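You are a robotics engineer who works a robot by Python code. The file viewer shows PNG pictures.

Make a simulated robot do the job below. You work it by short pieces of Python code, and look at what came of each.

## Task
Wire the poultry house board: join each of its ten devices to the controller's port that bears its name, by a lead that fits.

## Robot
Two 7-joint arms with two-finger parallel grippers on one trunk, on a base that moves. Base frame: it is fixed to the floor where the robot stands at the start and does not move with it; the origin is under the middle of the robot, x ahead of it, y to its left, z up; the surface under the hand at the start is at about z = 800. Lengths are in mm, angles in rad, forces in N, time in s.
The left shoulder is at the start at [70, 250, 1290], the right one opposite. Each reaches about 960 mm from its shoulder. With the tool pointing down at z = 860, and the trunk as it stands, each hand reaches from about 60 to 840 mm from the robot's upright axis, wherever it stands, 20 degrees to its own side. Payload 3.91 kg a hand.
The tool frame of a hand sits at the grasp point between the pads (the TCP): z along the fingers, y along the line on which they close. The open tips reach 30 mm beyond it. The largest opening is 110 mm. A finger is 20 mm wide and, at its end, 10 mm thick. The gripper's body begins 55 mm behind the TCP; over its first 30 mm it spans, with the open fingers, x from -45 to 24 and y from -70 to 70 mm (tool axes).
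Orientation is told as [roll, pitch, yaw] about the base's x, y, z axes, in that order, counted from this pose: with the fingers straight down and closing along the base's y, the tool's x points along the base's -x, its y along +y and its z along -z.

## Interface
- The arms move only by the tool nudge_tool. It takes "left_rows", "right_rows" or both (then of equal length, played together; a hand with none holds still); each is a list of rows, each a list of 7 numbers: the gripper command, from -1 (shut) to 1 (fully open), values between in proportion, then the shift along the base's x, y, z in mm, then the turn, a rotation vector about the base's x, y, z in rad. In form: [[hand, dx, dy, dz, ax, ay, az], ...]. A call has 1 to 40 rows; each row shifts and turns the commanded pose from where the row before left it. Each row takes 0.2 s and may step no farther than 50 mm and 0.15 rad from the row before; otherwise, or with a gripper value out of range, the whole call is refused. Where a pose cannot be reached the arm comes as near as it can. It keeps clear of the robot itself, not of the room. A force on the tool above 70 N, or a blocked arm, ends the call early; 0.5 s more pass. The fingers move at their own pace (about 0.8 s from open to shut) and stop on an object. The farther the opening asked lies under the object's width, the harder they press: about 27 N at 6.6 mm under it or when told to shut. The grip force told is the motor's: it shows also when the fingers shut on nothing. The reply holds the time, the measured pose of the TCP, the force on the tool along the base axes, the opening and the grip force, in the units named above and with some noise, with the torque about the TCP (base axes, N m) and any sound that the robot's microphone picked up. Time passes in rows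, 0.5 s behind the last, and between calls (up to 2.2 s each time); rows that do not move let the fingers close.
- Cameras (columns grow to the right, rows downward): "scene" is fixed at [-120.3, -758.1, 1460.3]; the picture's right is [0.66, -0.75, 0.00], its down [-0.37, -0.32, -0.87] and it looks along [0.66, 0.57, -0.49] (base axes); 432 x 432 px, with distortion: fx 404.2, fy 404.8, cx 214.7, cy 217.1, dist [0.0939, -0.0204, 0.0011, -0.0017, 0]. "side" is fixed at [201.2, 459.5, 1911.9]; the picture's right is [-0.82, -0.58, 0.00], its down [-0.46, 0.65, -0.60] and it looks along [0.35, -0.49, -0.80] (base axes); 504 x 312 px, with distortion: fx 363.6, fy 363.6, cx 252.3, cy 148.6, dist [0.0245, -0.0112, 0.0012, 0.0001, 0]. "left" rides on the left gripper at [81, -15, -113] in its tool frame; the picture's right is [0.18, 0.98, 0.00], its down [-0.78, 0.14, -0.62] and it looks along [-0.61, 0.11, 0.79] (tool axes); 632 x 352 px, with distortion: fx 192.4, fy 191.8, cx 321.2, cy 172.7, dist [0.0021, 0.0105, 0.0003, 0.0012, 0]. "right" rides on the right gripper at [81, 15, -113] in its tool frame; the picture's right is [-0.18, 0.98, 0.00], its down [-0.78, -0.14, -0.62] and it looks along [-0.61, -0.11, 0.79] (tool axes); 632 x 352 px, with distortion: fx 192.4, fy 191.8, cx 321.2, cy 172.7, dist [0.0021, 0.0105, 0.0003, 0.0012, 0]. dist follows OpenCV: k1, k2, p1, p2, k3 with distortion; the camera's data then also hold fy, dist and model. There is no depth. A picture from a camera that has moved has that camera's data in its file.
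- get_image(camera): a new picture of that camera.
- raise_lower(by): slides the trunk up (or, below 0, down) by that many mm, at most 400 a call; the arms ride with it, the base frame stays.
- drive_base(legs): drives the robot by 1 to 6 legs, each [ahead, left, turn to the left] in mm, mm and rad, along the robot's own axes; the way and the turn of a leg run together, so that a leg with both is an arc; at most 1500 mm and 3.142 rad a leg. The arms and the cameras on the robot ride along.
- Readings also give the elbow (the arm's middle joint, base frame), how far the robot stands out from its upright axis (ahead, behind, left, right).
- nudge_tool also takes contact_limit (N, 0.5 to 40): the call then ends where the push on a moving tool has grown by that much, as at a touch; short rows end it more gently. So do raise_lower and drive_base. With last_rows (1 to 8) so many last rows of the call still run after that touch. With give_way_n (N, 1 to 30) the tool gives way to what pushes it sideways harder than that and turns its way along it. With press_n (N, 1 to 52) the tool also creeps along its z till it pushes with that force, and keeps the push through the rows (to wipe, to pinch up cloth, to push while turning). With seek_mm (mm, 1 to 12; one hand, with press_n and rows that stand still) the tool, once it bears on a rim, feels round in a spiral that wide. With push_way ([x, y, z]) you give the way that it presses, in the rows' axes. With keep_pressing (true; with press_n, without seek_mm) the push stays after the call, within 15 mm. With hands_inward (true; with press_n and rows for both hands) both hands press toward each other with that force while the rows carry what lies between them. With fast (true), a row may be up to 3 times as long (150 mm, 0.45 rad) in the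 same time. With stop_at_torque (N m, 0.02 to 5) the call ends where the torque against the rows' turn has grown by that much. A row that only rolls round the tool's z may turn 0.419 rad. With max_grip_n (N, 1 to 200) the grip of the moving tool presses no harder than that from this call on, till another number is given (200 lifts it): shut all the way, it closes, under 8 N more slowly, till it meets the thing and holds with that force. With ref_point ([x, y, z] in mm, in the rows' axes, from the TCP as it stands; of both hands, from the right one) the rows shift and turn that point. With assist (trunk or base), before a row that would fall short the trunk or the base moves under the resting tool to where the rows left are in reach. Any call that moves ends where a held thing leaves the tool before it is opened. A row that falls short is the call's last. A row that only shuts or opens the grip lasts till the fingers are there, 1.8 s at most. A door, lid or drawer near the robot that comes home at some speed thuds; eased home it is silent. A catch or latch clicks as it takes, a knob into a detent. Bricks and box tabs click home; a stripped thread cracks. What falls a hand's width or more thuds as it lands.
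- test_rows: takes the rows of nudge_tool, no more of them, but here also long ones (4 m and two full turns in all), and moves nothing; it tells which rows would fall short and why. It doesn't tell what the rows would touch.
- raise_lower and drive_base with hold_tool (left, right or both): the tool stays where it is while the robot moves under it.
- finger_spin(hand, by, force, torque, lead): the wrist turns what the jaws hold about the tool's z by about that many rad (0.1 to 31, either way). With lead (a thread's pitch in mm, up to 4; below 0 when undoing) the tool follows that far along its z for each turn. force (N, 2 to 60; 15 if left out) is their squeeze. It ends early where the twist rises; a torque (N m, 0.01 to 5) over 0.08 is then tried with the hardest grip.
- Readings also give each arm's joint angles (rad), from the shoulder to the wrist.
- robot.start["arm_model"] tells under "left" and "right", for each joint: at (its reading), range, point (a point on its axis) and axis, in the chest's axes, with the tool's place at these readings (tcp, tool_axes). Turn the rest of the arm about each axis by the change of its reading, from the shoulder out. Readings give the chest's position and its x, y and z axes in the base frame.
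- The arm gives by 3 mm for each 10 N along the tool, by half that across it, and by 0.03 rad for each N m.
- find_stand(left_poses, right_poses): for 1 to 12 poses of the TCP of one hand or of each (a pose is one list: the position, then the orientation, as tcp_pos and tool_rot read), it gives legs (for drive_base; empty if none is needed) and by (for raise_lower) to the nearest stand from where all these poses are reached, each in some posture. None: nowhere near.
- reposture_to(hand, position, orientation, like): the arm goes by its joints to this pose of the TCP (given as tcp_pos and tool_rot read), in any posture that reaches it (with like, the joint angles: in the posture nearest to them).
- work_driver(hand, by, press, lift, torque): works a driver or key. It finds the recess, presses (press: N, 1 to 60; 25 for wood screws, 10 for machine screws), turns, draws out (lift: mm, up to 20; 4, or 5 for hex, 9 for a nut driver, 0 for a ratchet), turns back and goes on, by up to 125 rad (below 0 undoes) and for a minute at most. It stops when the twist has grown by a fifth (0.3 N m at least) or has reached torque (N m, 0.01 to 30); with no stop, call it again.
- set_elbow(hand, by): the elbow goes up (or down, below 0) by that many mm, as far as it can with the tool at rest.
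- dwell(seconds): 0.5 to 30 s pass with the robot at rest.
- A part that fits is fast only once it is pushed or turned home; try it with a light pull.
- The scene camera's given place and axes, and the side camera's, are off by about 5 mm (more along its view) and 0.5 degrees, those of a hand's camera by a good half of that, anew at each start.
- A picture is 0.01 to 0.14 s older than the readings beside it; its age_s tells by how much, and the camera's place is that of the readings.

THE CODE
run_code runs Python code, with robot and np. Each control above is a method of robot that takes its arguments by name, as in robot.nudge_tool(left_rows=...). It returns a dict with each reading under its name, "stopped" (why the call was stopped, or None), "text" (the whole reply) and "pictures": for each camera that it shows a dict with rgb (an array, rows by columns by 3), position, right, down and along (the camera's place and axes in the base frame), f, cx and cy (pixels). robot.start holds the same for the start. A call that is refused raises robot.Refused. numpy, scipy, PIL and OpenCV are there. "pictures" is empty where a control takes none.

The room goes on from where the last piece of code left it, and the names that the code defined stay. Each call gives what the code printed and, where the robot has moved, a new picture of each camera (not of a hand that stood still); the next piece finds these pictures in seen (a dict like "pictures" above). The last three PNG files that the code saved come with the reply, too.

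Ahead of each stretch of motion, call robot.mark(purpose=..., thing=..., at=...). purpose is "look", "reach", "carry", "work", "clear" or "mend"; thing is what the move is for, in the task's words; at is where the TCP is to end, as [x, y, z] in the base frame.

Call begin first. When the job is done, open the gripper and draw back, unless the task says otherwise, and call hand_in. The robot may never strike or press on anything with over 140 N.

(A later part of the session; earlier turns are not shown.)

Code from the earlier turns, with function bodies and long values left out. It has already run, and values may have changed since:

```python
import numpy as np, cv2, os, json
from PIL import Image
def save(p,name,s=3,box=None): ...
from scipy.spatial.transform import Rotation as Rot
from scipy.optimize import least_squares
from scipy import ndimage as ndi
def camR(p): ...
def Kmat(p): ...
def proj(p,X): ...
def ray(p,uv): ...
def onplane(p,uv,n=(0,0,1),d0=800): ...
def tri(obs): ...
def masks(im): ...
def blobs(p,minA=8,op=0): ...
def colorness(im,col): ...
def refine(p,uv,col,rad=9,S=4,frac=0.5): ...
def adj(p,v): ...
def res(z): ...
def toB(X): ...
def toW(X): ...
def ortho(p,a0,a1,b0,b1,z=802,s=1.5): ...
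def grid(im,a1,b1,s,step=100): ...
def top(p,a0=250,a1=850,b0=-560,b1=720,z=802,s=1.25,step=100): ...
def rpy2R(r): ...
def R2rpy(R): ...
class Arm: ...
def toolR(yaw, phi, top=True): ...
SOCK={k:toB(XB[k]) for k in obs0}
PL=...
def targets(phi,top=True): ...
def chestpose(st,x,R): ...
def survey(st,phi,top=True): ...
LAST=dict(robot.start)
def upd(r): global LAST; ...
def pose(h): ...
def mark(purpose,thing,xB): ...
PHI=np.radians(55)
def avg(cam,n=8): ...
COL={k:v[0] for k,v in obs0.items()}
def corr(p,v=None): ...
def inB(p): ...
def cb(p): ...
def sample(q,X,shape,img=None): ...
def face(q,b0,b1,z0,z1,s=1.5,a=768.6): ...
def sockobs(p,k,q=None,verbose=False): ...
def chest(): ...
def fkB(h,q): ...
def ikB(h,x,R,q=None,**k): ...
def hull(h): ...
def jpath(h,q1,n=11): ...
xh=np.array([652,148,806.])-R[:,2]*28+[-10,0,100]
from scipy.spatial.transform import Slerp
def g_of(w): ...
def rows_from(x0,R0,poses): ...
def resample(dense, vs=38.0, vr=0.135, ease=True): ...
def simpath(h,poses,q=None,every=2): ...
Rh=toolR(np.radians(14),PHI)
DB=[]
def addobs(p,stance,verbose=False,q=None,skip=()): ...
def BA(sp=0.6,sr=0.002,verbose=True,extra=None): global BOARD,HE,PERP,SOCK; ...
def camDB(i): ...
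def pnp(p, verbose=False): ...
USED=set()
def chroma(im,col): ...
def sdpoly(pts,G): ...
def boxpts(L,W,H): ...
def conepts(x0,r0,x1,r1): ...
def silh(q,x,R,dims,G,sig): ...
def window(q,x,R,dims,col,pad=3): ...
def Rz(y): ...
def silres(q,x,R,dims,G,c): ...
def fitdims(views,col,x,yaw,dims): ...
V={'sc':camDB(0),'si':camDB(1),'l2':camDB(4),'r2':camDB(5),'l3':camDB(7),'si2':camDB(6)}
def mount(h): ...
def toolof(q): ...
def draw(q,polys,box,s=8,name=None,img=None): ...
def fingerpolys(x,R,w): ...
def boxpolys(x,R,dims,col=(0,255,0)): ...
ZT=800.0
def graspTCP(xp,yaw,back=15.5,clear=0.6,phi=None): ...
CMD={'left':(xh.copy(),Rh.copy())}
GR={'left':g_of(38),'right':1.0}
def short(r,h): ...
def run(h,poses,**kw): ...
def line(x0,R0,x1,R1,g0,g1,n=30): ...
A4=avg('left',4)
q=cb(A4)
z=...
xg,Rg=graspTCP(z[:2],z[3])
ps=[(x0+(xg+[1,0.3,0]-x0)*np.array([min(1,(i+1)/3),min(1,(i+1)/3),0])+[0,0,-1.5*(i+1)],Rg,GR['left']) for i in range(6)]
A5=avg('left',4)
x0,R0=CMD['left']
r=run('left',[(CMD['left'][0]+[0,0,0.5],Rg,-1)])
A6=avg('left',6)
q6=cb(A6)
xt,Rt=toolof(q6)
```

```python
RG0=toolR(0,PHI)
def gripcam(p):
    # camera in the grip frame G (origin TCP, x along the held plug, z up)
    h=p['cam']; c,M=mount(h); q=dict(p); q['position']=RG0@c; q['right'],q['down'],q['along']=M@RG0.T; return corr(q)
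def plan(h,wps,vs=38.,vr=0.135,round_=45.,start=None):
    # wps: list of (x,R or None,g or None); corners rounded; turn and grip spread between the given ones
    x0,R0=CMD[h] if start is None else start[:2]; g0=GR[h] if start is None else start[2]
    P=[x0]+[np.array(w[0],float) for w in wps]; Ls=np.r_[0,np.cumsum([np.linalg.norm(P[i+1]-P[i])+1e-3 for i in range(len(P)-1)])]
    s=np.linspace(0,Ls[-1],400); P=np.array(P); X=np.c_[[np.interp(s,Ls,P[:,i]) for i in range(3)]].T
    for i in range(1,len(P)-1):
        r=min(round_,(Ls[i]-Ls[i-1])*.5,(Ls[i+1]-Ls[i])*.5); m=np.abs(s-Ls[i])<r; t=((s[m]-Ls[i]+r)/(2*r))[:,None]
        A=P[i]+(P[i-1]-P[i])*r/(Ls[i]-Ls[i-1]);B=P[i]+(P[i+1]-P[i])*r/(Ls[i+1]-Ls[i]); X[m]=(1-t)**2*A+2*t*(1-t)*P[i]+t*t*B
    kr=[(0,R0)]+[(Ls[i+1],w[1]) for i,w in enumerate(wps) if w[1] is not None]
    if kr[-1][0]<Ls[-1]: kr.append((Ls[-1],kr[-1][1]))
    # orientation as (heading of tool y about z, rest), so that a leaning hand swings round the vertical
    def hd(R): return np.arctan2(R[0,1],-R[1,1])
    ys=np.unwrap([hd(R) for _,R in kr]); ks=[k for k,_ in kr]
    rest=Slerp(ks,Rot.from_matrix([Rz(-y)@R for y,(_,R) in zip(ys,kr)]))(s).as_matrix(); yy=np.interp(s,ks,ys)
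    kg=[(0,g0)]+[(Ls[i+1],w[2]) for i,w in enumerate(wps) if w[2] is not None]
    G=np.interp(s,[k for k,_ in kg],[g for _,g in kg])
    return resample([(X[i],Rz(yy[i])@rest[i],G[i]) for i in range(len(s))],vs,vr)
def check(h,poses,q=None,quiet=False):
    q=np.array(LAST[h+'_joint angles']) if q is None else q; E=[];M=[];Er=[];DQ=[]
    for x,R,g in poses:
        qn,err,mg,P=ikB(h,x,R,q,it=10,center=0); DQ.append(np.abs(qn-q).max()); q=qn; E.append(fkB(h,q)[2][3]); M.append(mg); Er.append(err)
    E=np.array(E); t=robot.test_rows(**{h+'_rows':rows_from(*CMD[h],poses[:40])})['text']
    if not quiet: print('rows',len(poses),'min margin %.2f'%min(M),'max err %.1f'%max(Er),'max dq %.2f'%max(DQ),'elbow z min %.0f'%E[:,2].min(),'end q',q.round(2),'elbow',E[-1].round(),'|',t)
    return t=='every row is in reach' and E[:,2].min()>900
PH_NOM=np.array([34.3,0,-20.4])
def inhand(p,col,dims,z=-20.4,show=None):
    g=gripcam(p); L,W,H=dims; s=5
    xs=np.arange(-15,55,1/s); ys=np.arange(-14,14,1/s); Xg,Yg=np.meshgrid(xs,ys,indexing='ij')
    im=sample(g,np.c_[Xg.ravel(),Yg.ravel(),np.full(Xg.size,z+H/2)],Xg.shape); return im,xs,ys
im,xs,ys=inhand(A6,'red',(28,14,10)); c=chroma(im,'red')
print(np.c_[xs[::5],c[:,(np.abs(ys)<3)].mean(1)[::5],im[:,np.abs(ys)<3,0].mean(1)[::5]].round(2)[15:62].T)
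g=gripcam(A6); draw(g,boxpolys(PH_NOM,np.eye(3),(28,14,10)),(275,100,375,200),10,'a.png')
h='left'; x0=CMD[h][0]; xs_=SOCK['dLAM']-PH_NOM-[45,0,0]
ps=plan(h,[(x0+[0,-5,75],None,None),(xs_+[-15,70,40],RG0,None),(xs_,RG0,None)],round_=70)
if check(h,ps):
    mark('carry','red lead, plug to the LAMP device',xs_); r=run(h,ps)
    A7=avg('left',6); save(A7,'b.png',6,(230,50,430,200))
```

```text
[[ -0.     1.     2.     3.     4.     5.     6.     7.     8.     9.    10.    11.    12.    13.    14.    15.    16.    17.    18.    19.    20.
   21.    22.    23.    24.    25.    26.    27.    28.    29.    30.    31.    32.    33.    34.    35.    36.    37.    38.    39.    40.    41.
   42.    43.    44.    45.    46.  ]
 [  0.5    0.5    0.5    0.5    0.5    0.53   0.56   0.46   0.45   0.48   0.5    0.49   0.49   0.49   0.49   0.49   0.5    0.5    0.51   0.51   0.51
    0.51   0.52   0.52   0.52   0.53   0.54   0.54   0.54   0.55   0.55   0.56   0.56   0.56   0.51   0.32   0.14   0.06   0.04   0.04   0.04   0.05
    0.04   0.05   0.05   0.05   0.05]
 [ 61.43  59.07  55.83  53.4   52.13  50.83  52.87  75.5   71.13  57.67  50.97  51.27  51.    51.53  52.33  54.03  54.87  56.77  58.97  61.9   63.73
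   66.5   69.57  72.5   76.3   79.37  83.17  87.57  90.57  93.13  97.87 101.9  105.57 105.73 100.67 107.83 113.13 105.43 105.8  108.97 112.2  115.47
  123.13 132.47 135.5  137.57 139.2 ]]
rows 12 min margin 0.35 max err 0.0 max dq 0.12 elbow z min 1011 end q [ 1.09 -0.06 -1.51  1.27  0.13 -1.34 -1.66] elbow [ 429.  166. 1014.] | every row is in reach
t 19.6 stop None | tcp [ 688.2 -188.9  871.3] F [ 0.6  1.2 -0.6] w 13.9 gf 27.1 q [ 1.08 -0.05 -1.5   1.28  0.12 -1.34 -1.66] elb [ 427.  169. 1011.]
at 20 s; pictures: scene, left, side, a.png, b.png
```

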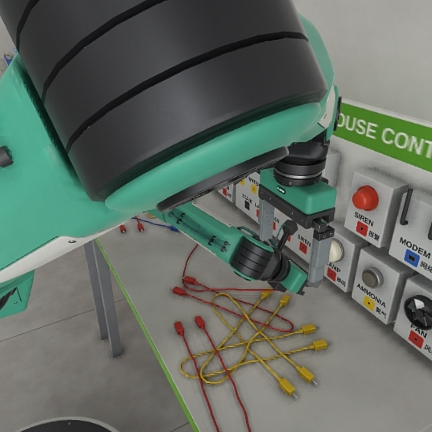

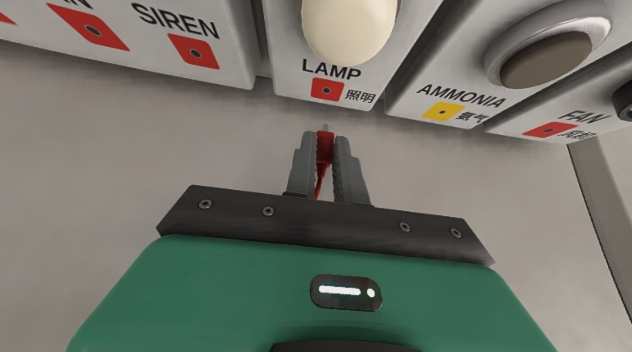

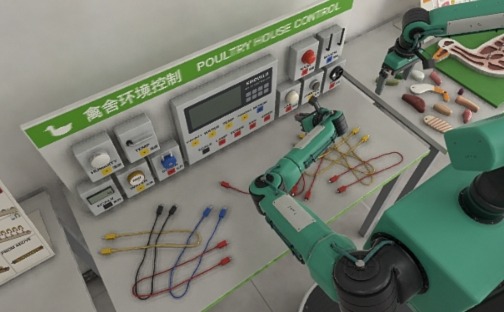

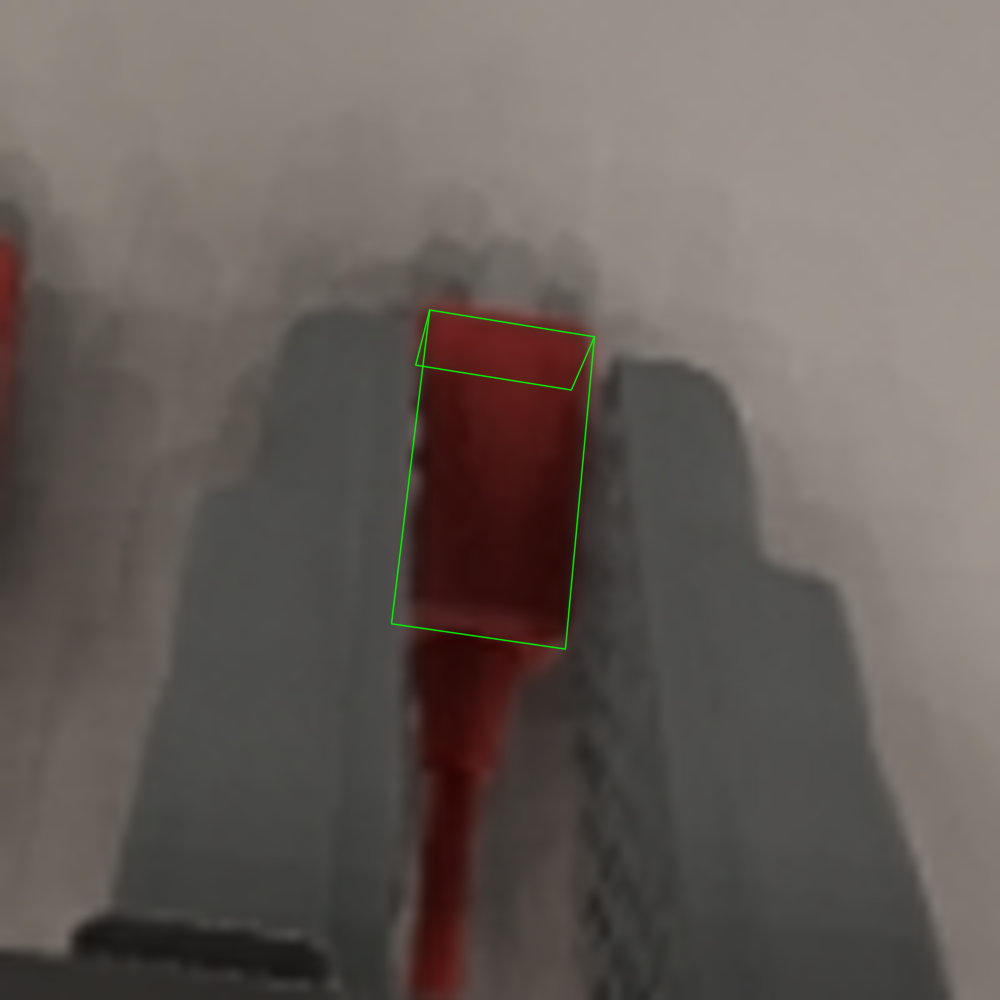

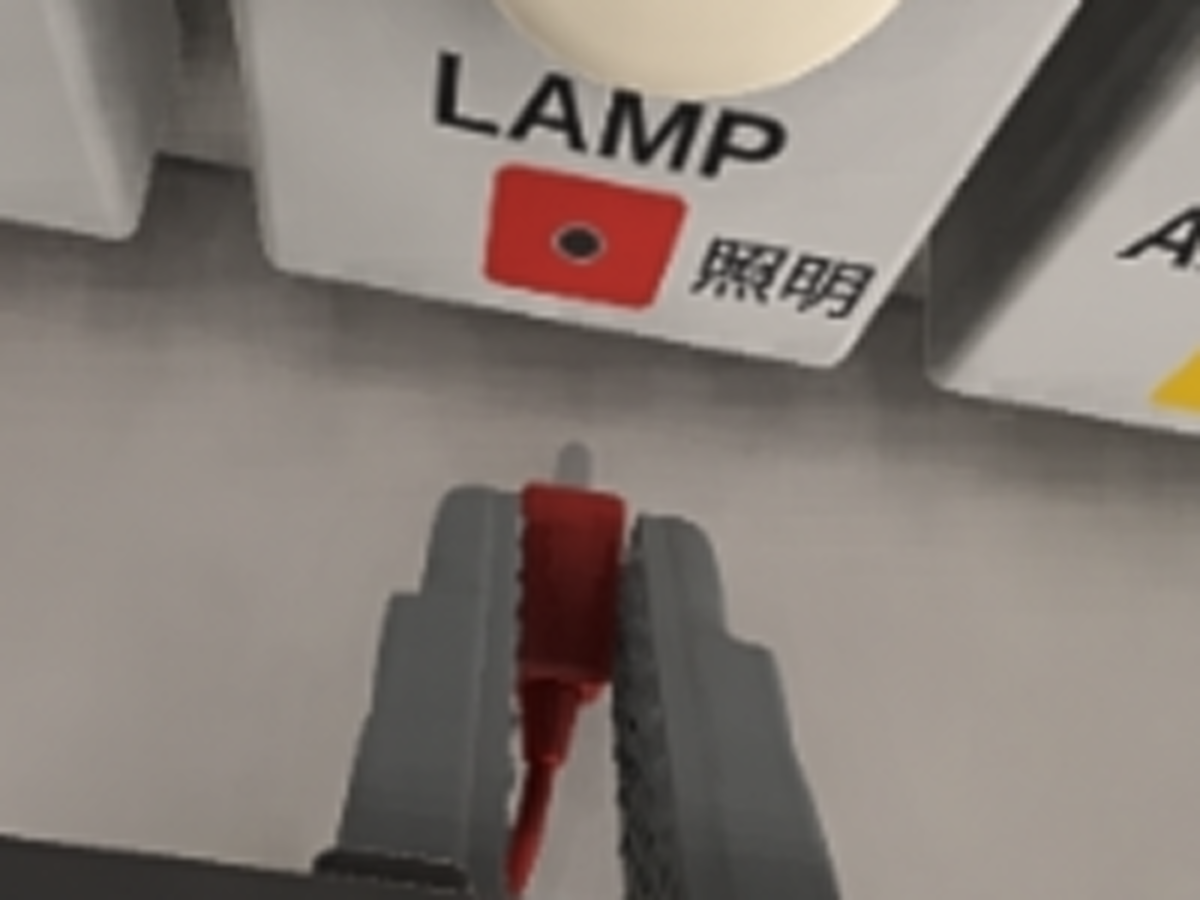

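```python
addobs(A7,1,True); BA(sp=0.9,sr=0.002)
q7=camDB(len(DB)-1); xt,Rt=toolof(q7); print('tool',xt,CMD['left'][0],'rot err',Rot.from_matrix(Rt@RG0.T).as_rotvec())
def gripview(p,z,s=12,x0=-5,x1=55,y=16):
    g=gripcam(p); xs=x1-(np.arange(int((x1-x0)*s))+.5)/s; ys=y-(np.arange(int(2*y*s))+.5)/s; Xg,Yg=np.meshgrid(xs,ys,indexing='ij')
    return sample(g,np.c_[Xg.ravel(),Yg.ravel(),np.full(Xg.size,z)],Xg.shape),xs,ys
def gv(p,z,s=14):
    im,xs,ys=gripview(p,z,s); im=(255*(im/255.)**.75).astype(np.uint8)
    for x in range(0,55,5):
        r=int((55-x)*s); cv2.line(im,(0,r),(14,r),(0,255,255),1); cv2.putText(im,str(x),(16,r+4),0,.45,(0,255,255),1)
        for y in(-7,0,7): cv2.drawMarker(im,(int((16-y)*s),r),(0,255,255),cv2.MARKER_CROSS,5,1)
    return im
Image.fromarray(np.hstack([gv(A6,-15.4),gv(A7,-15.4),gv(A7,-20.4)])).save('a.png')
im=face(q7,SOCK['dLAM'][1]-20,SOCK['dLAM'][1]+20,SOCK['dLAM'][2]-20,SOCK['dLAM'][2]+20,20,SOCK['dLAM'][0]); cv2.drawMarker(im,(400,400),(0,255,255),cv2.MARKER_CROSS,200,1); Image.fromarray(im).save('b.png')
```

```text
left cFAN [0.  0.5 0.9] 27.7 25.5 712
left cSIR [0.  0.7 1. ] 27.6 25.5 712
left dLAM [0.  1.1 1. ] 27.3 25.2 696
left dAMM [0.  1.8 1.4] 27.1 25.2 693
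left dFAN [0.  2.9 1.6] 27.0 25.2 692
('scene', 20, np.float64(0.05), array([-0.,  0., -0., -0., -0.,  0.]))
('side', 16, np.float64(0.05), array([-0., -0., -0.,  0., -0., -0.]))
('left', 14, np.float64(0.07), array([-0.483, -0.393, -0.208,  0.   ,  0.001,  0.   ]))
('right', 12, np.float64(0.07), array([ 0.648,  0.202, -0.333,  0.001, -0.   ,  0.   ]))
('left', 16, np.float64(0.05), array([ 0.504,  0.399,  1.052, -0.001,  0.001,  0.001]))
('right', 10, np.float64(0.06), array([-0.976,  0.123,  0.064, -0.   , -0.001, -0.   ]))
('side', 15, np.float64(0.05), array([ 0.,  0.,  0., -0., -0.,  0.]))
('left', 10, np.float64(0.08), array([ 0.067, -0.724, -0.216,  0.   ,  0.001, -0.001]))
('left', 2, np.float64(0.08), array([-0.803,  0.963, -0.327,  0.002, -0.002,  0.001]))
('left', 5, np.float64(0.03), array([ 0.331, -0.05 ,  0.281,  0.   ,  0.   , -0.001]))
{'scene': array([-1.945, -1.   ,  6.176,  0.003,  0.006, -0.003]), 'side': array([ 3.372, -0.879, -0.855,  0.002,  0.002, -0.003]), 'left': array([-2.137,  0.81 ,  3.319,  0.004,  0.003, -0.001]), 'right': array([-1.576,  2.151, -1.693,  0.001, -0.004, -0.001])} [768.168   0.     -0.001] [[-1.476 -0.127  0.001]
 [-0.    -0.     0.   ]]
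{'cHUM': [768.2, 225.4, 935.1], 'cWAT': [768.2, 157.5, 935.2], 'cTEM': [768.2, 89.3, 935.1], 'cAMM': [768.1, 21.3, 935.1], 'cMOD': [768.1, -46.8, 935.0], 'cSCA': [768.2, 191.4, 865.0], 'cLAM': [768.2, 123.2, 865.1], 'cDOS': [768.2, 55.2, 865.2], 'cFAN': [768.1, -12.9, 864.8], 'cSIR': [768.1, -80.8, 864.9], 'dHUM': [768.3, 512.5, 1012.3], 'dTEM': [768.3, 392.6, 1012.2], 'dSCA': [768.4, 562.3, 852.0], 'dWAT': [768.4, 447.2, 852.0], 'dDOS': [768.3, 332.3, 852.1], 'dSIR': [768.0, -247.7, 1011.8], 'dMOD': [767.9, -367.9, 1012.0], 'dLAM': [768.1, -187.9, 851.8], 'dAMM': [768.0, -302.9, 851.6], 'dFAN': [768.0, -418.2, 851.5]}
tool [ 689.795 -191.097  870.031] [ 688.618 -188.508  871.551] rot err [-0.002  0.001 -0.   ]
at 20 s; pictures: a.png, b.png
```

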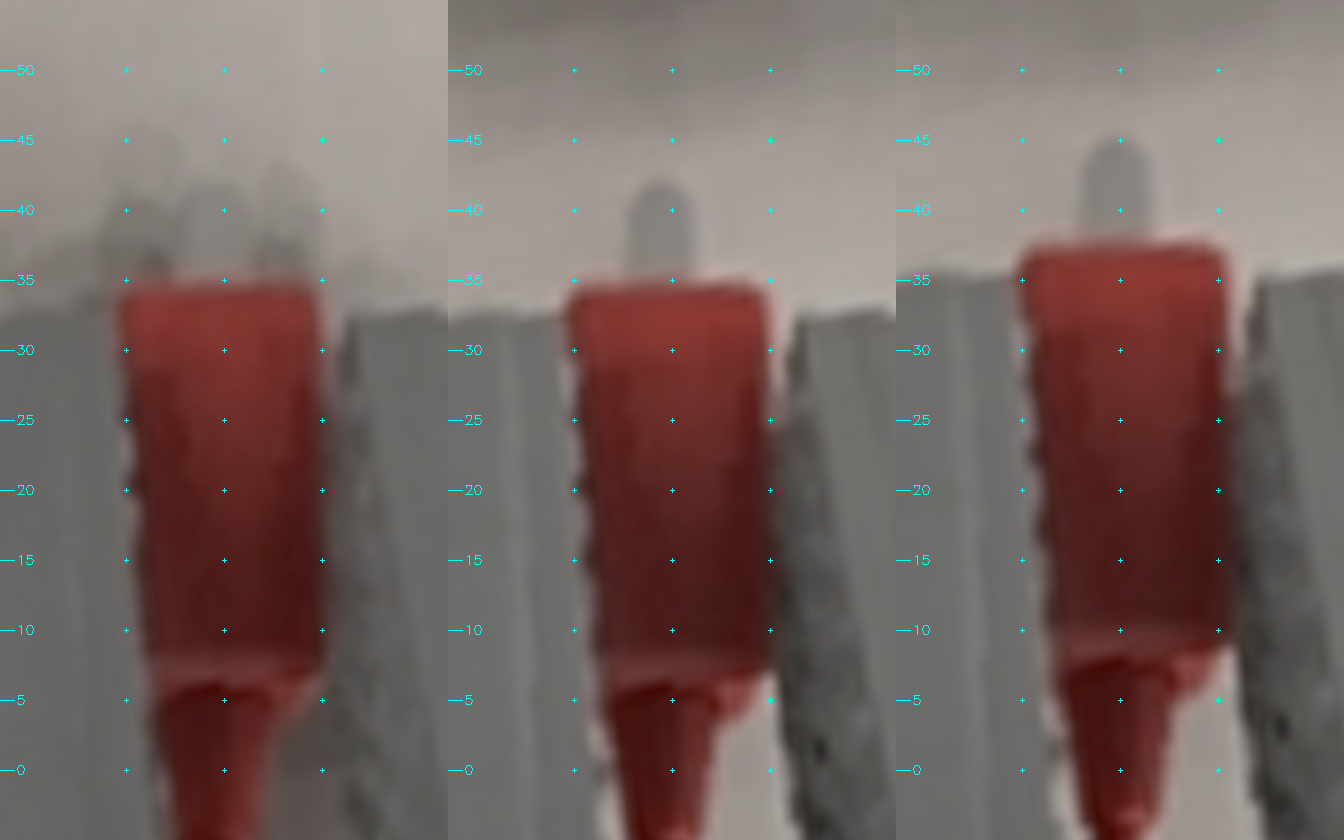

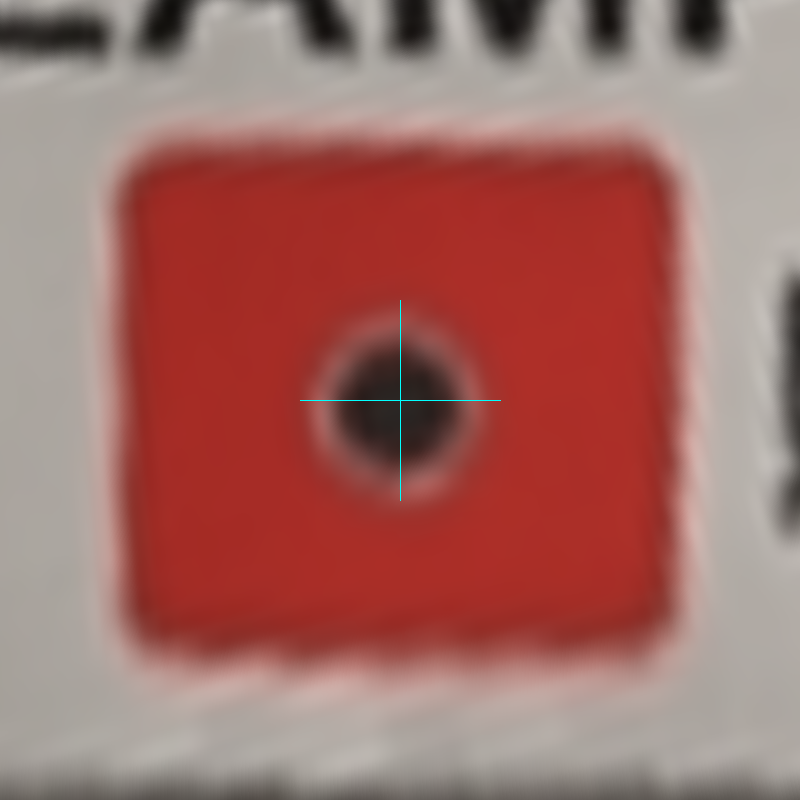

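```python
def holeobs(q,k,h=7,s=8):
    x=SOCK[k]; uv=proj(q,x)[0]; H,W=q['rgb'].shape[:2]
    if (x-q['position'])@q['along']<30 or not(8<uv[0]<W-8 and 3<uv[1]<H-6): return None
    im=face(q,x[1]-h,x[1]+h,x[2]-h,x[2]+h,s,x[0]).astype(float); c=im.max(2)
    lo=np.percentile(c,3); hi=np.percentile(c,70)
    if hi-lo<40: return None
    m=c<(lo+hi)/2; L,n=ndi.label(m); i=L[np.unravel_index(np.argmin(ndi.gaussian_filter(c,6)+1000*(ndi.minimum_filter(c,9)<5)),c.shape)]
    if i==0: return None
    ys,xs=np.nonzero(L==i); X=np.array([x[0],x[1]+h-(xs.mean()+.5)/s,x[2]+h-(ys.mean()+.5)/s])
    return proj(q,X)[0],4*xs.std()/s,4*ys.std()/s,X
for nm,q in(('A3',camDB(7)),('A4',camDB(8)),('A7',camDB(9)),('A6',cb(A6))):
    for k in SOCK:
        if COL[k] in('red','yel'):
            r=holeobs(q,k)
            if r: print(nm,k,(r[3]-SOCK[k]).round(2),round(r[1],1),round(r[2],1))
V={'sc':camDB(0),'si':camDB(1),'l2':camDB(4),'r2':camDB(5),'l3':camDB(7),'si2':camDB(6),'l4':camDB(8)}
for k,col,vs in [('R1a','red','sc si l2 r2 l3 l4'),('R1b','red','sc si l2 r2 l4'),('R3a','red','sc si r2'),('Y2a','yel','sc si l2 r2'),('Y3b','yel','sc si l2 r2'),('Ba','blu','sc si l2 l3 l4'),('Kb','blk','sc l2 l3')]:
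    a,b,y=PL[k]; y=np.radians(y); x=np.array([a,b,806.])+Rz(y)@[14,0,0]
    z=fitdims([V[v] for v in vs.split()],col,x,y,[26,14,12]); print(k,z[:3].round(1),np.degrees(z[3]).round(1),z[4:].round(1),'bottom',(z[2]-z[6]/2).round(1))
print(toolof(camDB(8))[0], toolof(cb(A4))[0], toolof(cb(A5))[0],toolof(cb(A6))[0],toolof(cb(A7))[0])
```

```text
A3 cTEM [ 0.   -0.07 -0.29] 4.8 4.6
A3 cAMM [ 0.   -0.23 -0.26] 4.8 4.7
A3 cLAM [ 0.    0.24 -0.37] 5.8 5.7
A3 cDOS [ 0.    0.18 -0.53] 5.7 5.6
A3 cFAN [ 0.    0.01 -0.08] 5.8 5.7
A3 cSIR [ 0.   -0.31 -0.32] 6.6 6.3
A3 dDOS [ 0.    0.51 -0.27] 6.3 6.1
A3 dLAM [ 0.   -0.7  -0.26] 7.1 6.5
A4 cLAM [ 0.    0.69 -0.36] 6.1 6.0
A4 cDOS [ 0.   -0.1  -0.21] 6.5 6.5
A4 cFAN [ 0.   -0.88  0.63] 6.4 6.5
A7 cFAN [ 0.    0.58 -0.29] 6.2 6.0
A7 cSIR [ 0.    0.38 -0.5 ] 6.2 6.2
A7 dLAM [ 0.    0.13 -0.36] 6.0 6.0
A7 dAMM [ 0.   -0.26 -0.33] 4.9 4.6
A7 dFAN [ 0.   -0.47 -0.22] 6.8 6.2
A6 cDOS [ 0.    1.67 -0.69] 6.5 6.4
A6 cFAN [ 0.    1.18 -0.02] 6.0 6.1
R1a [666.9 153.1 805.7] 18.1 [28.3 14.2  8.9] bottom 801.2
R1b [651.5 199.7 805.5] 18.9 [27.8 13.8  9.7] bottom 800.6
R3a [474.6  20.4 806.4] 119.4 [26.9 13.7 10.2] bottom 801.3
Y2a [ 637.8 -120.4  806.5] 26.0 [28.5 13.4 10.9] bottom 801.0
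Y3b [ 640.2 -316.1  805.8] -13.3 [27.3 13.2 11.1] bottom 800.3
Ba [588.6 293.3 808.6] -63.0 [23.8 14.7  6.4] bottom 805.4
Kb [663.8 382.8 807. ] -58.2 [26.4 16.5  7.9] bottom 803.1
[631.726 141.592 831.654] [633.052 141.631 831.761] [635.126 144.21  825.635] [635.263 144.637 824.097] [ 689.64  -190.787  870.244]
at 20 s; pictures: none, as the robot has not moved
```

```python
h='left'; x0,R0=CMD[h]; d=np.array([0,2.75,0.8])
ps=[(x0+d*f+[a,0,0],RG0,-1) for a,f in[(10,.6),(20,1),(28,1),(32,1),(35,1),(38,1),(41,1),(44,1),(46.5,1)]]
mark('work','red plug into the LAMP device',ps[-1][0]); CM_LAST=ps[-1][0]
r=run(h,ps,contact_limit=8); print(toB(r['left_wrist_torque']))
A8=avg('left',4); q=pnp(A8,True); print(toolof(q)[0]); save(A8,'a.png',6,(230,50,430,200))
```

```text
t 22.4 stop stopped in row 9 (left hand): the force on the tool changed by as much as was asked; the commanded pose now lies on the row's line, as far along as the tool got | tcp [ 727.2 -186.   871.6] F [-0.8 -2.2 -3.2] w 13.8 gf 27.2 q [ 1.11 -0.08 -1.48  1.15  0.15 -1.24 -1.71] elb [ 428.  158. 1023.]
   >> stopped in row 9 (left hand): the force on the tool changed by as much as was asked; the commanded pose now lies on the row's line, as far along as the tool got
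[-0.007  0.136 -0.09 ]
pnp ['dAMM', 'dFAN'] [ 1.31  -0.056  0.788 -0.     0.003  0.   ] 0.12
[ 729.001 -186.98   871.576]
at 22 s; pictures: scene, left, side, a.png
```

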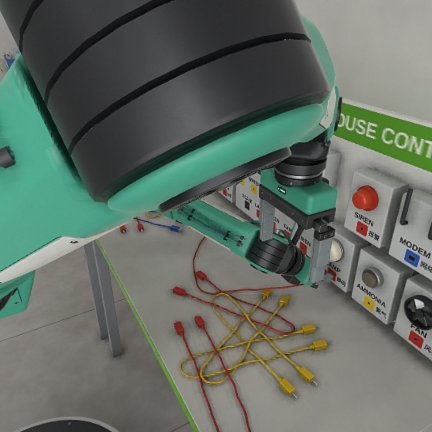

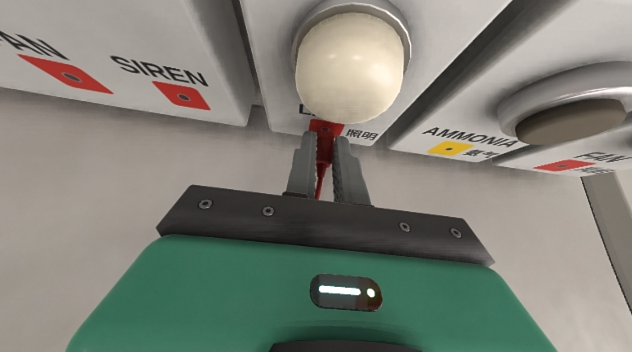

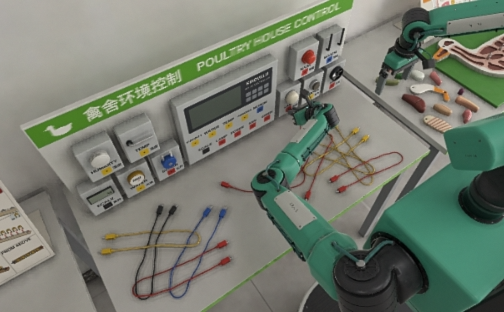

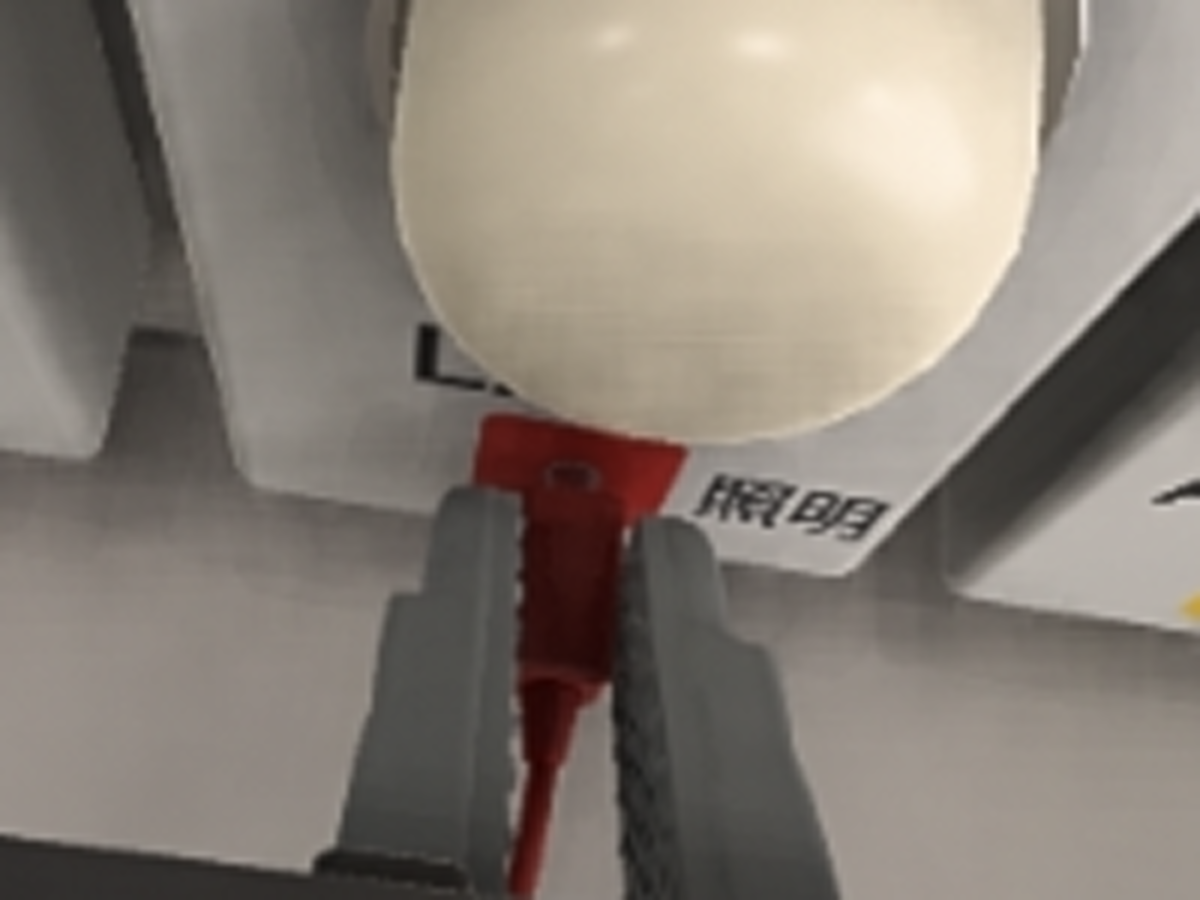

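```python
AW=[float(v) for v in toW([1,0,0])]
x0,R0=CMD[h]; CMD[h]=(x0,RG0)
ps=[(x0+[0,-.3,-.6],RG0,-1)]*4
r=run(h,ps,press_n=18,push_way=AW); print(r['text'])
A9=avg('left',4); q=pnp(A9,True); print(toolof(q)[0]); save(A9,'a.png',6,(230,50,430,200))
```

```text
t 23.6 stop None | tcp [ 733.4 -187.7  871.8] F [-13.5  -0.3  -3.1] w 13.8 gf 27.5 q [ 1.11 -0.09 -1.47  1.12  0.17 -1.23 -1.73] elb [ 431.  154. 1021.]
   >> left_mean force: [-10.29, 3.23, -2.76]
   >> right_mean force: [0.04, -0.04, -0.15]
   >> heard: snap
time_s: 23.6
left_tcp_pos: [624.8, -427.5, 871.8]
left_tool_rot: [-0.002, 0.944, 2.785]
left_force: [-12.8, 4.3, -3.1]
left_mean force: [-10.29, 3.23, -2.76]
left_wrist_torque: [0.08, 0.32, -0.02]
left_grip_width: 13.8
left_gripper_force: 27.5
left_joint angles: [1.112, -0.089, -1.471, 1.115, 0.166, -1.225, -1.726]
left_elbow: [457.9, -3.5, 1021.5]
right_tcp_pos: [332.0, -498.9, 1132.0]
right_tool_rot: [0.001, 0.003, -0.356]
right_force: [0.2, 0.2, 0.1]
right_mean force: [0.04, -0.04, -0.15]
right_wrist_torque: [0.0, 0.0, -0.01]
right_grip_width: 110.0
right_gripper_force: 0.0
right_joint angles: [-0.487, 2.293, 0.55, 2.051, -1.025, 1.246, -2.382]
right_elbow: [0.1, -622.8, 1429.7]
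left joints allow a turn about the tool's z of: [1.92, -2.443]
trunk travel left (down, up): [-633.0, 307.0]
robot x, y, heading: [-11.5, -33.3, -0.357]
stands out: [762.0, 290.0, 312.0, 633.0]
chest position: [-9.1, -39.7, 1198.0]
chest axes: [[0.9375, -0.3481, -0.0023], [0.3481, 0.9375, 0.0019], [0.0015, -0.0025, 1.0]]
heard: snap
pnp ['cFAN', 'dAMM', 'dFAN'] [ 0.461 -0.566  1.039 -0.001  0.003 -0.002] 0.06
[ 734.747 -188.061  870.282]
at 24 s; pictures: scene, left, side, a.png
```

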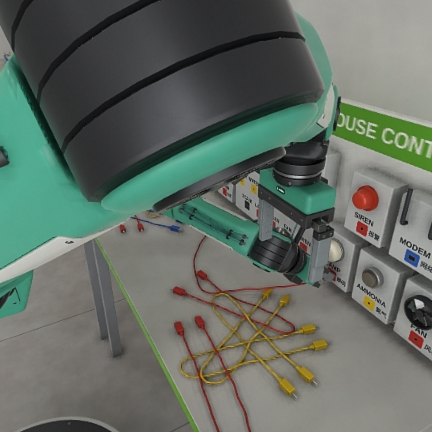

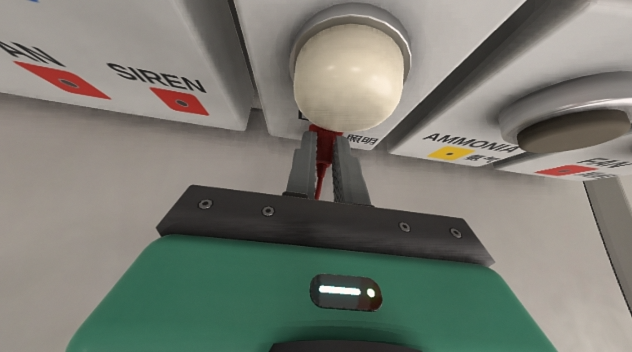

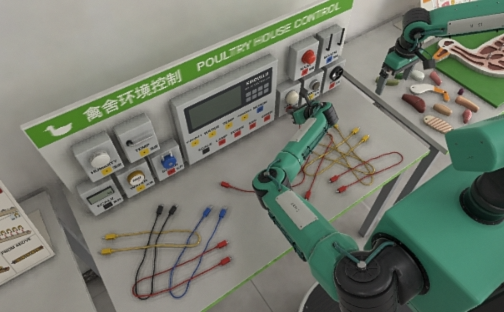

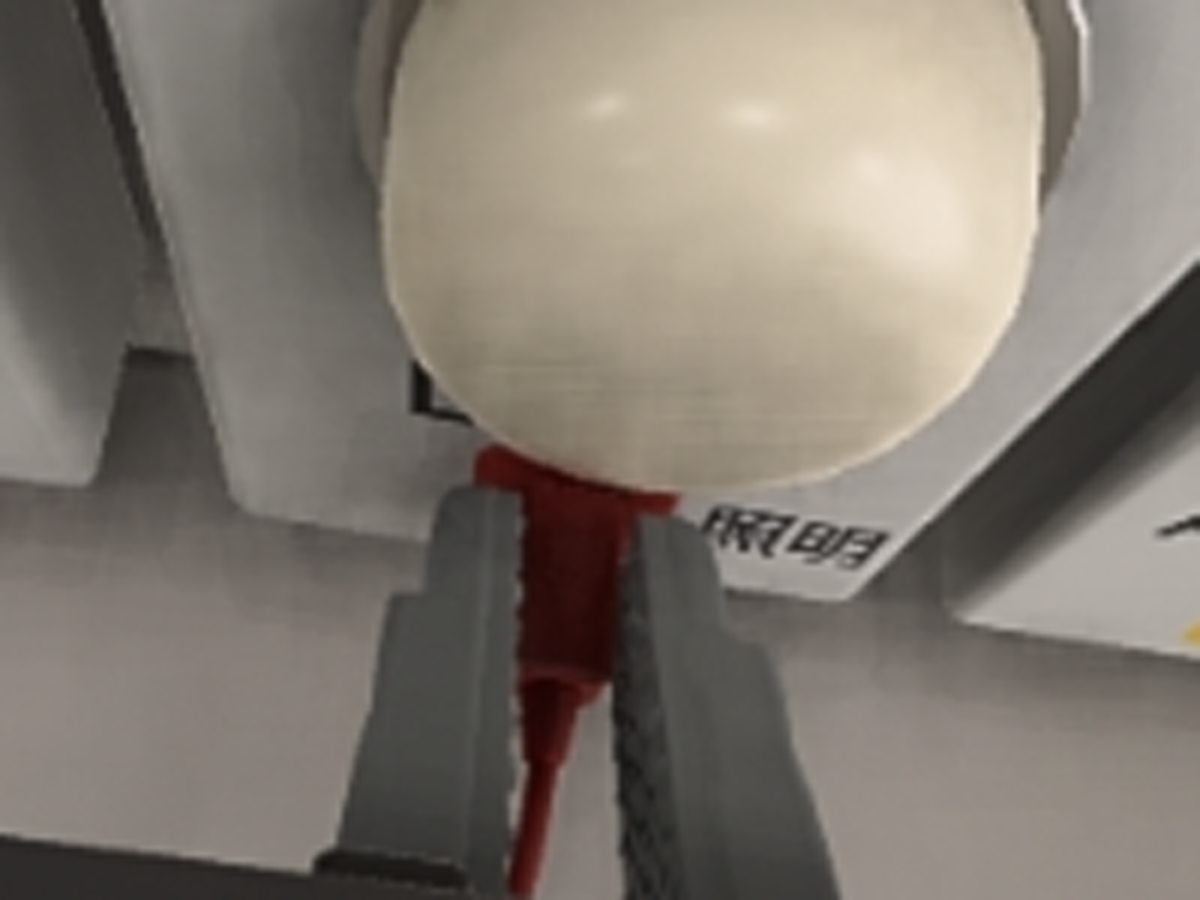

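```python
x0,R0=CMD[h]; CMD[h]=(x0,RG0)
r=run(h,[(x0+[-1.2,0,0],RG0,-1)]*2); print(LAST['left_tool_rot'])
```

```text
t 24.0 stop None | tcp [ 733.4 -187.7  871.7] F [-11.1  -1.   -2.9] w 13.8 gf 27.4 q [ 1.11 -0.09 -1.47  1.12  0.16 -1.23 -1.72] elb [ 431.  154. 1021.]
[-0.002, 0.945, 2.786]
at 24 s; pictures: scene, side
```

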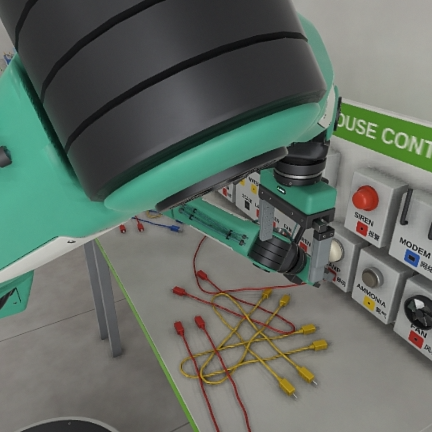

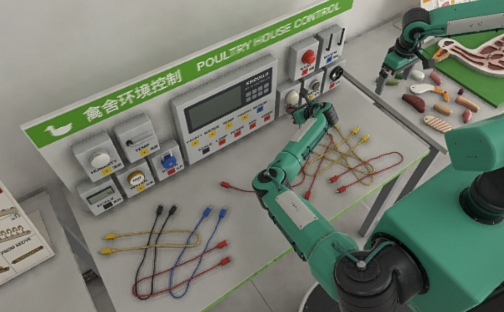

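```python
x0,R0=CMD[h]
r=run(h,[(x0+[-a,0,0],RG0,-1) for a in(3.5,6.5,6.5,6.5)]); print(LAST['left_tool_rot'],toB(LAST['left_wrist_torque']))
A10=avg('left',4); q=pnp(A10,True); print(toolof(q)[0]); save(A10,'a.png',6,(230,50,430,200))
```

```text
t 24.9 stop None | tcp [ 733.2 -187.7  871.4] F [ 2.9 -3.2 -3.2] w 13.8 gf 26.6 q [ 1.11 -0.08 -1.48  1.13  0.15 -1.23 -1.72] elb [ 433.  153. 1023.]
   >> left_mean force: [1.52, -3.46, -2.82]
   >> right_mean force: [0.08, -0.27, -0.29]
[0.001, 0.953, 2.787] [-0.043  0.059 -0.09 ]
pnp ['cFAN', 'cSIR', 'dAMM', 'dFAN'] [ 2.007 -0.188  1.026 -0.     0.001 -0.   ] 0.07
[ 734.612 -188.07   869.959]
at 25 s; pictures: scene, side, a.png
```

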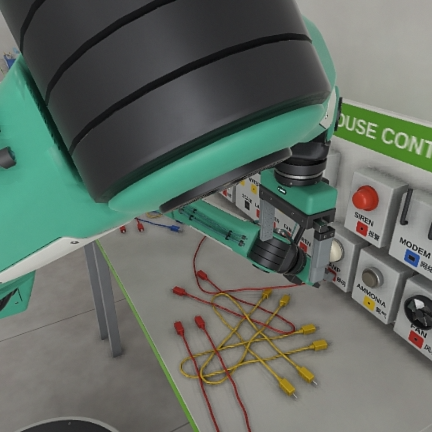

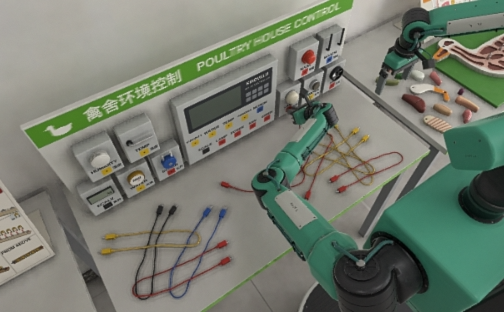

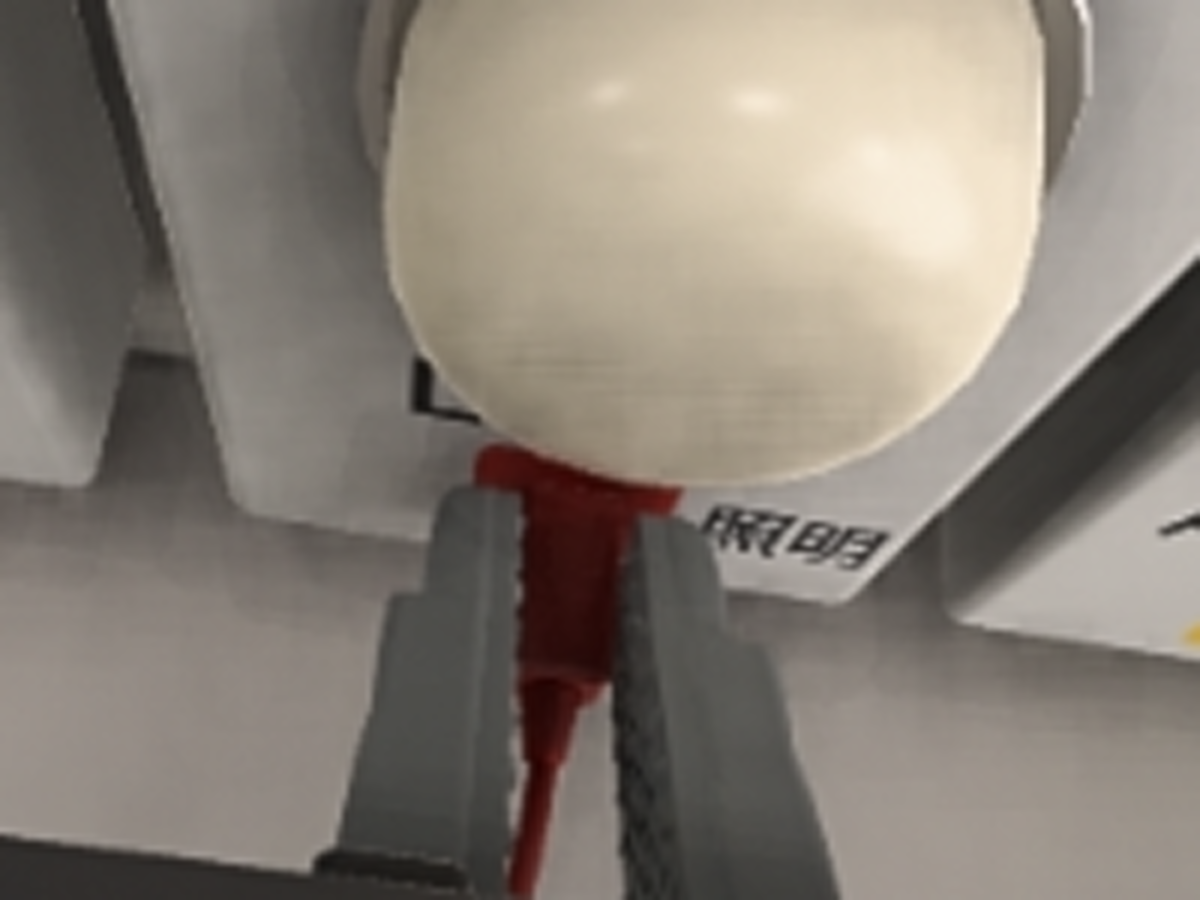

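```python
USED.add('dLAM')
DIM={'red':(28,14,10),'yel':(28,13.5,10.5),'blu':(26,14.5,11),'blk':(26.5,16,9)}
ZP=805.8
def fitplug(views,col,xy,yaw,search=0,ys=(0,)):
    dims=DIM[col]; best=None
    for dy in ys:
        y=yaw+np.radians(dy); c=np.array(xy,float)-dims[0]/2*np.array([np.cos(yaw),np.sin(yaw)])
        z=np.r_[c,y]; fr=lambda z:np.r_[z[:2],ZP]+Rz(z[2])@[dims[0]/2,0,0]
        for it in range(3):
            Ws=[window(q,fr(z),Rz(z[2]),dims,col) for q in views]
            s=least_squares(lambda z:np.concatenate([silres(q,fr(z),Rz(z[2]),dims,*w) for q,w in zip(views,Ws)]),z,x_scale=[1,1,.05]); z=s.x
        cost=np.sqrt((s.fun**2).mean())
        if best is None or cost<best[0]: best=(cost,fr(z),z[2])
    return best[1],best[2],best[0]
S=cb(avg('side',6))
Image.fromarray(top(S,400,800,-100,400,805,2.5,50)).save('a.png')
xp,yw,c=fitplug([S],'red',[651.5,199.7],np.radians(30),ys=(-15,0,15)); print(xp,np.degrees(yw),c)
draw(S,boxpolys(xp,Rz(yw),DIM['red']),(205,165,255,205),16,'b.png');
```

```text
[652.858 201.739 805.8  ] 30.704818701505417 0.08990733035162167
at 25 s; pictures: a.png, b.png
```

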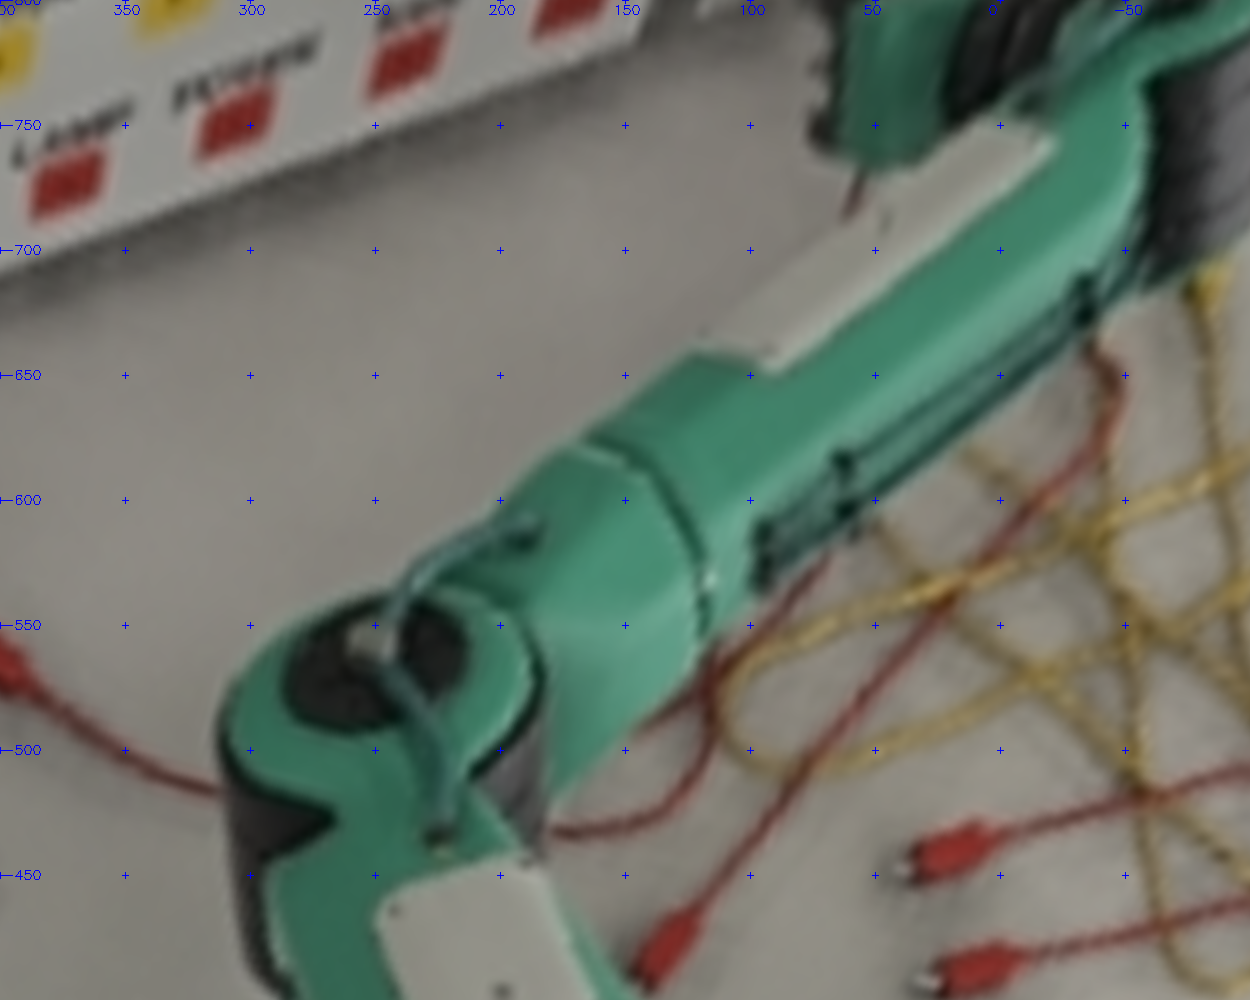

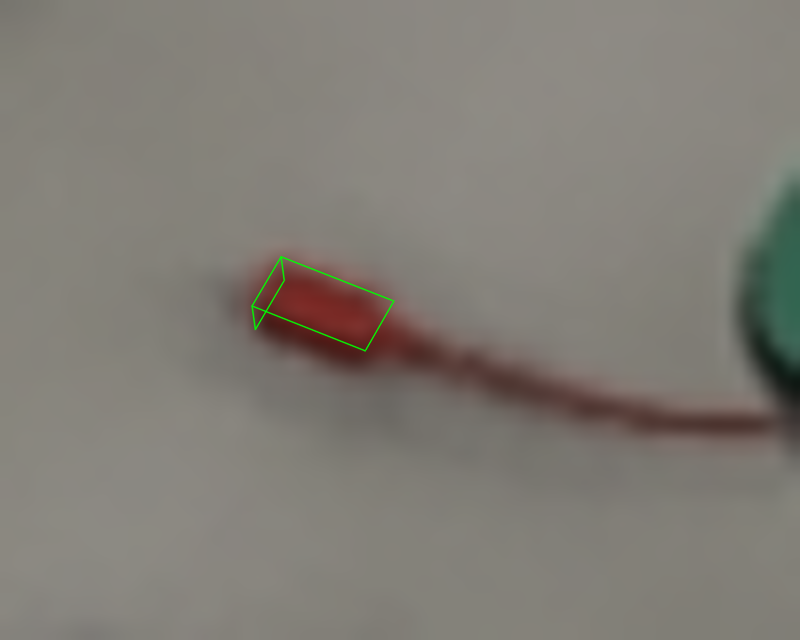

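```python
def top(q,a0=300,a1=800,b0=-560,b1=700,z=803,s=1.25,step=100):
    aa=a1-np.arange(int((a1-a0)*s))/s; bb=b1-np.arange(int((b1-b0)*s))/s; A,B=np.meshgrid(aa,bb,indexing='ij')
    return grid(sample(q,np.c_[A.ravel(),B.ravel(),np.full(A.size,z)],A.shape),a1,b1,s,step)
def release(h,thing,w=30):
    # open while giving back the side load, so that the fingers leave the plug straight
    F=toB(LAST.get(h+'_mean force',LAST[h+'_force'])); x0=CMD[h][0]; d=np.clip(F*[.45,.3,.35],-2,2)
    xm=pose(h)[0]; mark('clear',thing,xm+[-45,0,30])
    r=run(h,[(x0+d,RG0,g_of(w))]*2); CMD[h]=(pose(h)[0],RG0); return r
def hover(h,xp,yaw,thing,via=(),up=25,w=32,**kw):
    xg,Rg=graspTCP(xp,yaw); ps=plan(h,list(via)+[(xg+[0,0,up],Rg,g_of(w))],**kw)
    if check(h,ps):
        mark('reach',thing,xg); r=run(h,ps); return r
h='left'
release(h,'red plug in the LAMP device'); x0=CMD[h][0]
xg,Rg=graspTCP(xp,yw)
hover(h,xp,yw,'red lead for LAMP, second plug',via=[(x0+[-55,0,50],RG0,None),(xg+[5,-60,80],Rg,None)],round_=60)
HP=avg(h,4); q=pnp(HP,True); print(toolof(q)[0],CMD[h][0])
xp,yw,c=fitplug([q],'red',xp[:2],yw); print(xp,np.degrees(yw),c)
draw(q,boxpolys(xp,Rz(yw),DIM['red']),(250,90,400,200),8,'a.png');
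```

```text
t 26.3 stop None | tcp [ 731.7 -185.8  871.5] F [ 0.6 -0.3  1.2] w 30.0 gf 0.1 q [ 1.11 -0.09 -1.48  1.13  0.15 -1.24 -1.71] elb [ 429.  155. 1023.]
rows 14 min margin 0.21 max err 0.0 max dq 0.13 elbow z min 1003 end q [ 0.92  0.67 -1.4   1.88  0.07 -1.65 -1.41] elbow [ 339.  441. 1003.] | every row is in reach
t 29.6 stop None | tcp [623.4 183.1 850.9] F [0.6 0.2 0.8] w 31.0 gf 0.0 q [ 0.91  0.66 -1.39  1.88  0.07 -1.66 -1.42] elb [ 334.  438. 1000.]
pnp ['cLAM'] [ 0.197  0.502  0.046  0.001 -0.    -0.001] 0.02
[624.562 182.52  848.813] [623.333 184.205 850.999]
[652.991 202.419 805.8  ] 33.24499496967177 0.11714078439472876
at 30 s; pictures: scene, left, side, a.png
```

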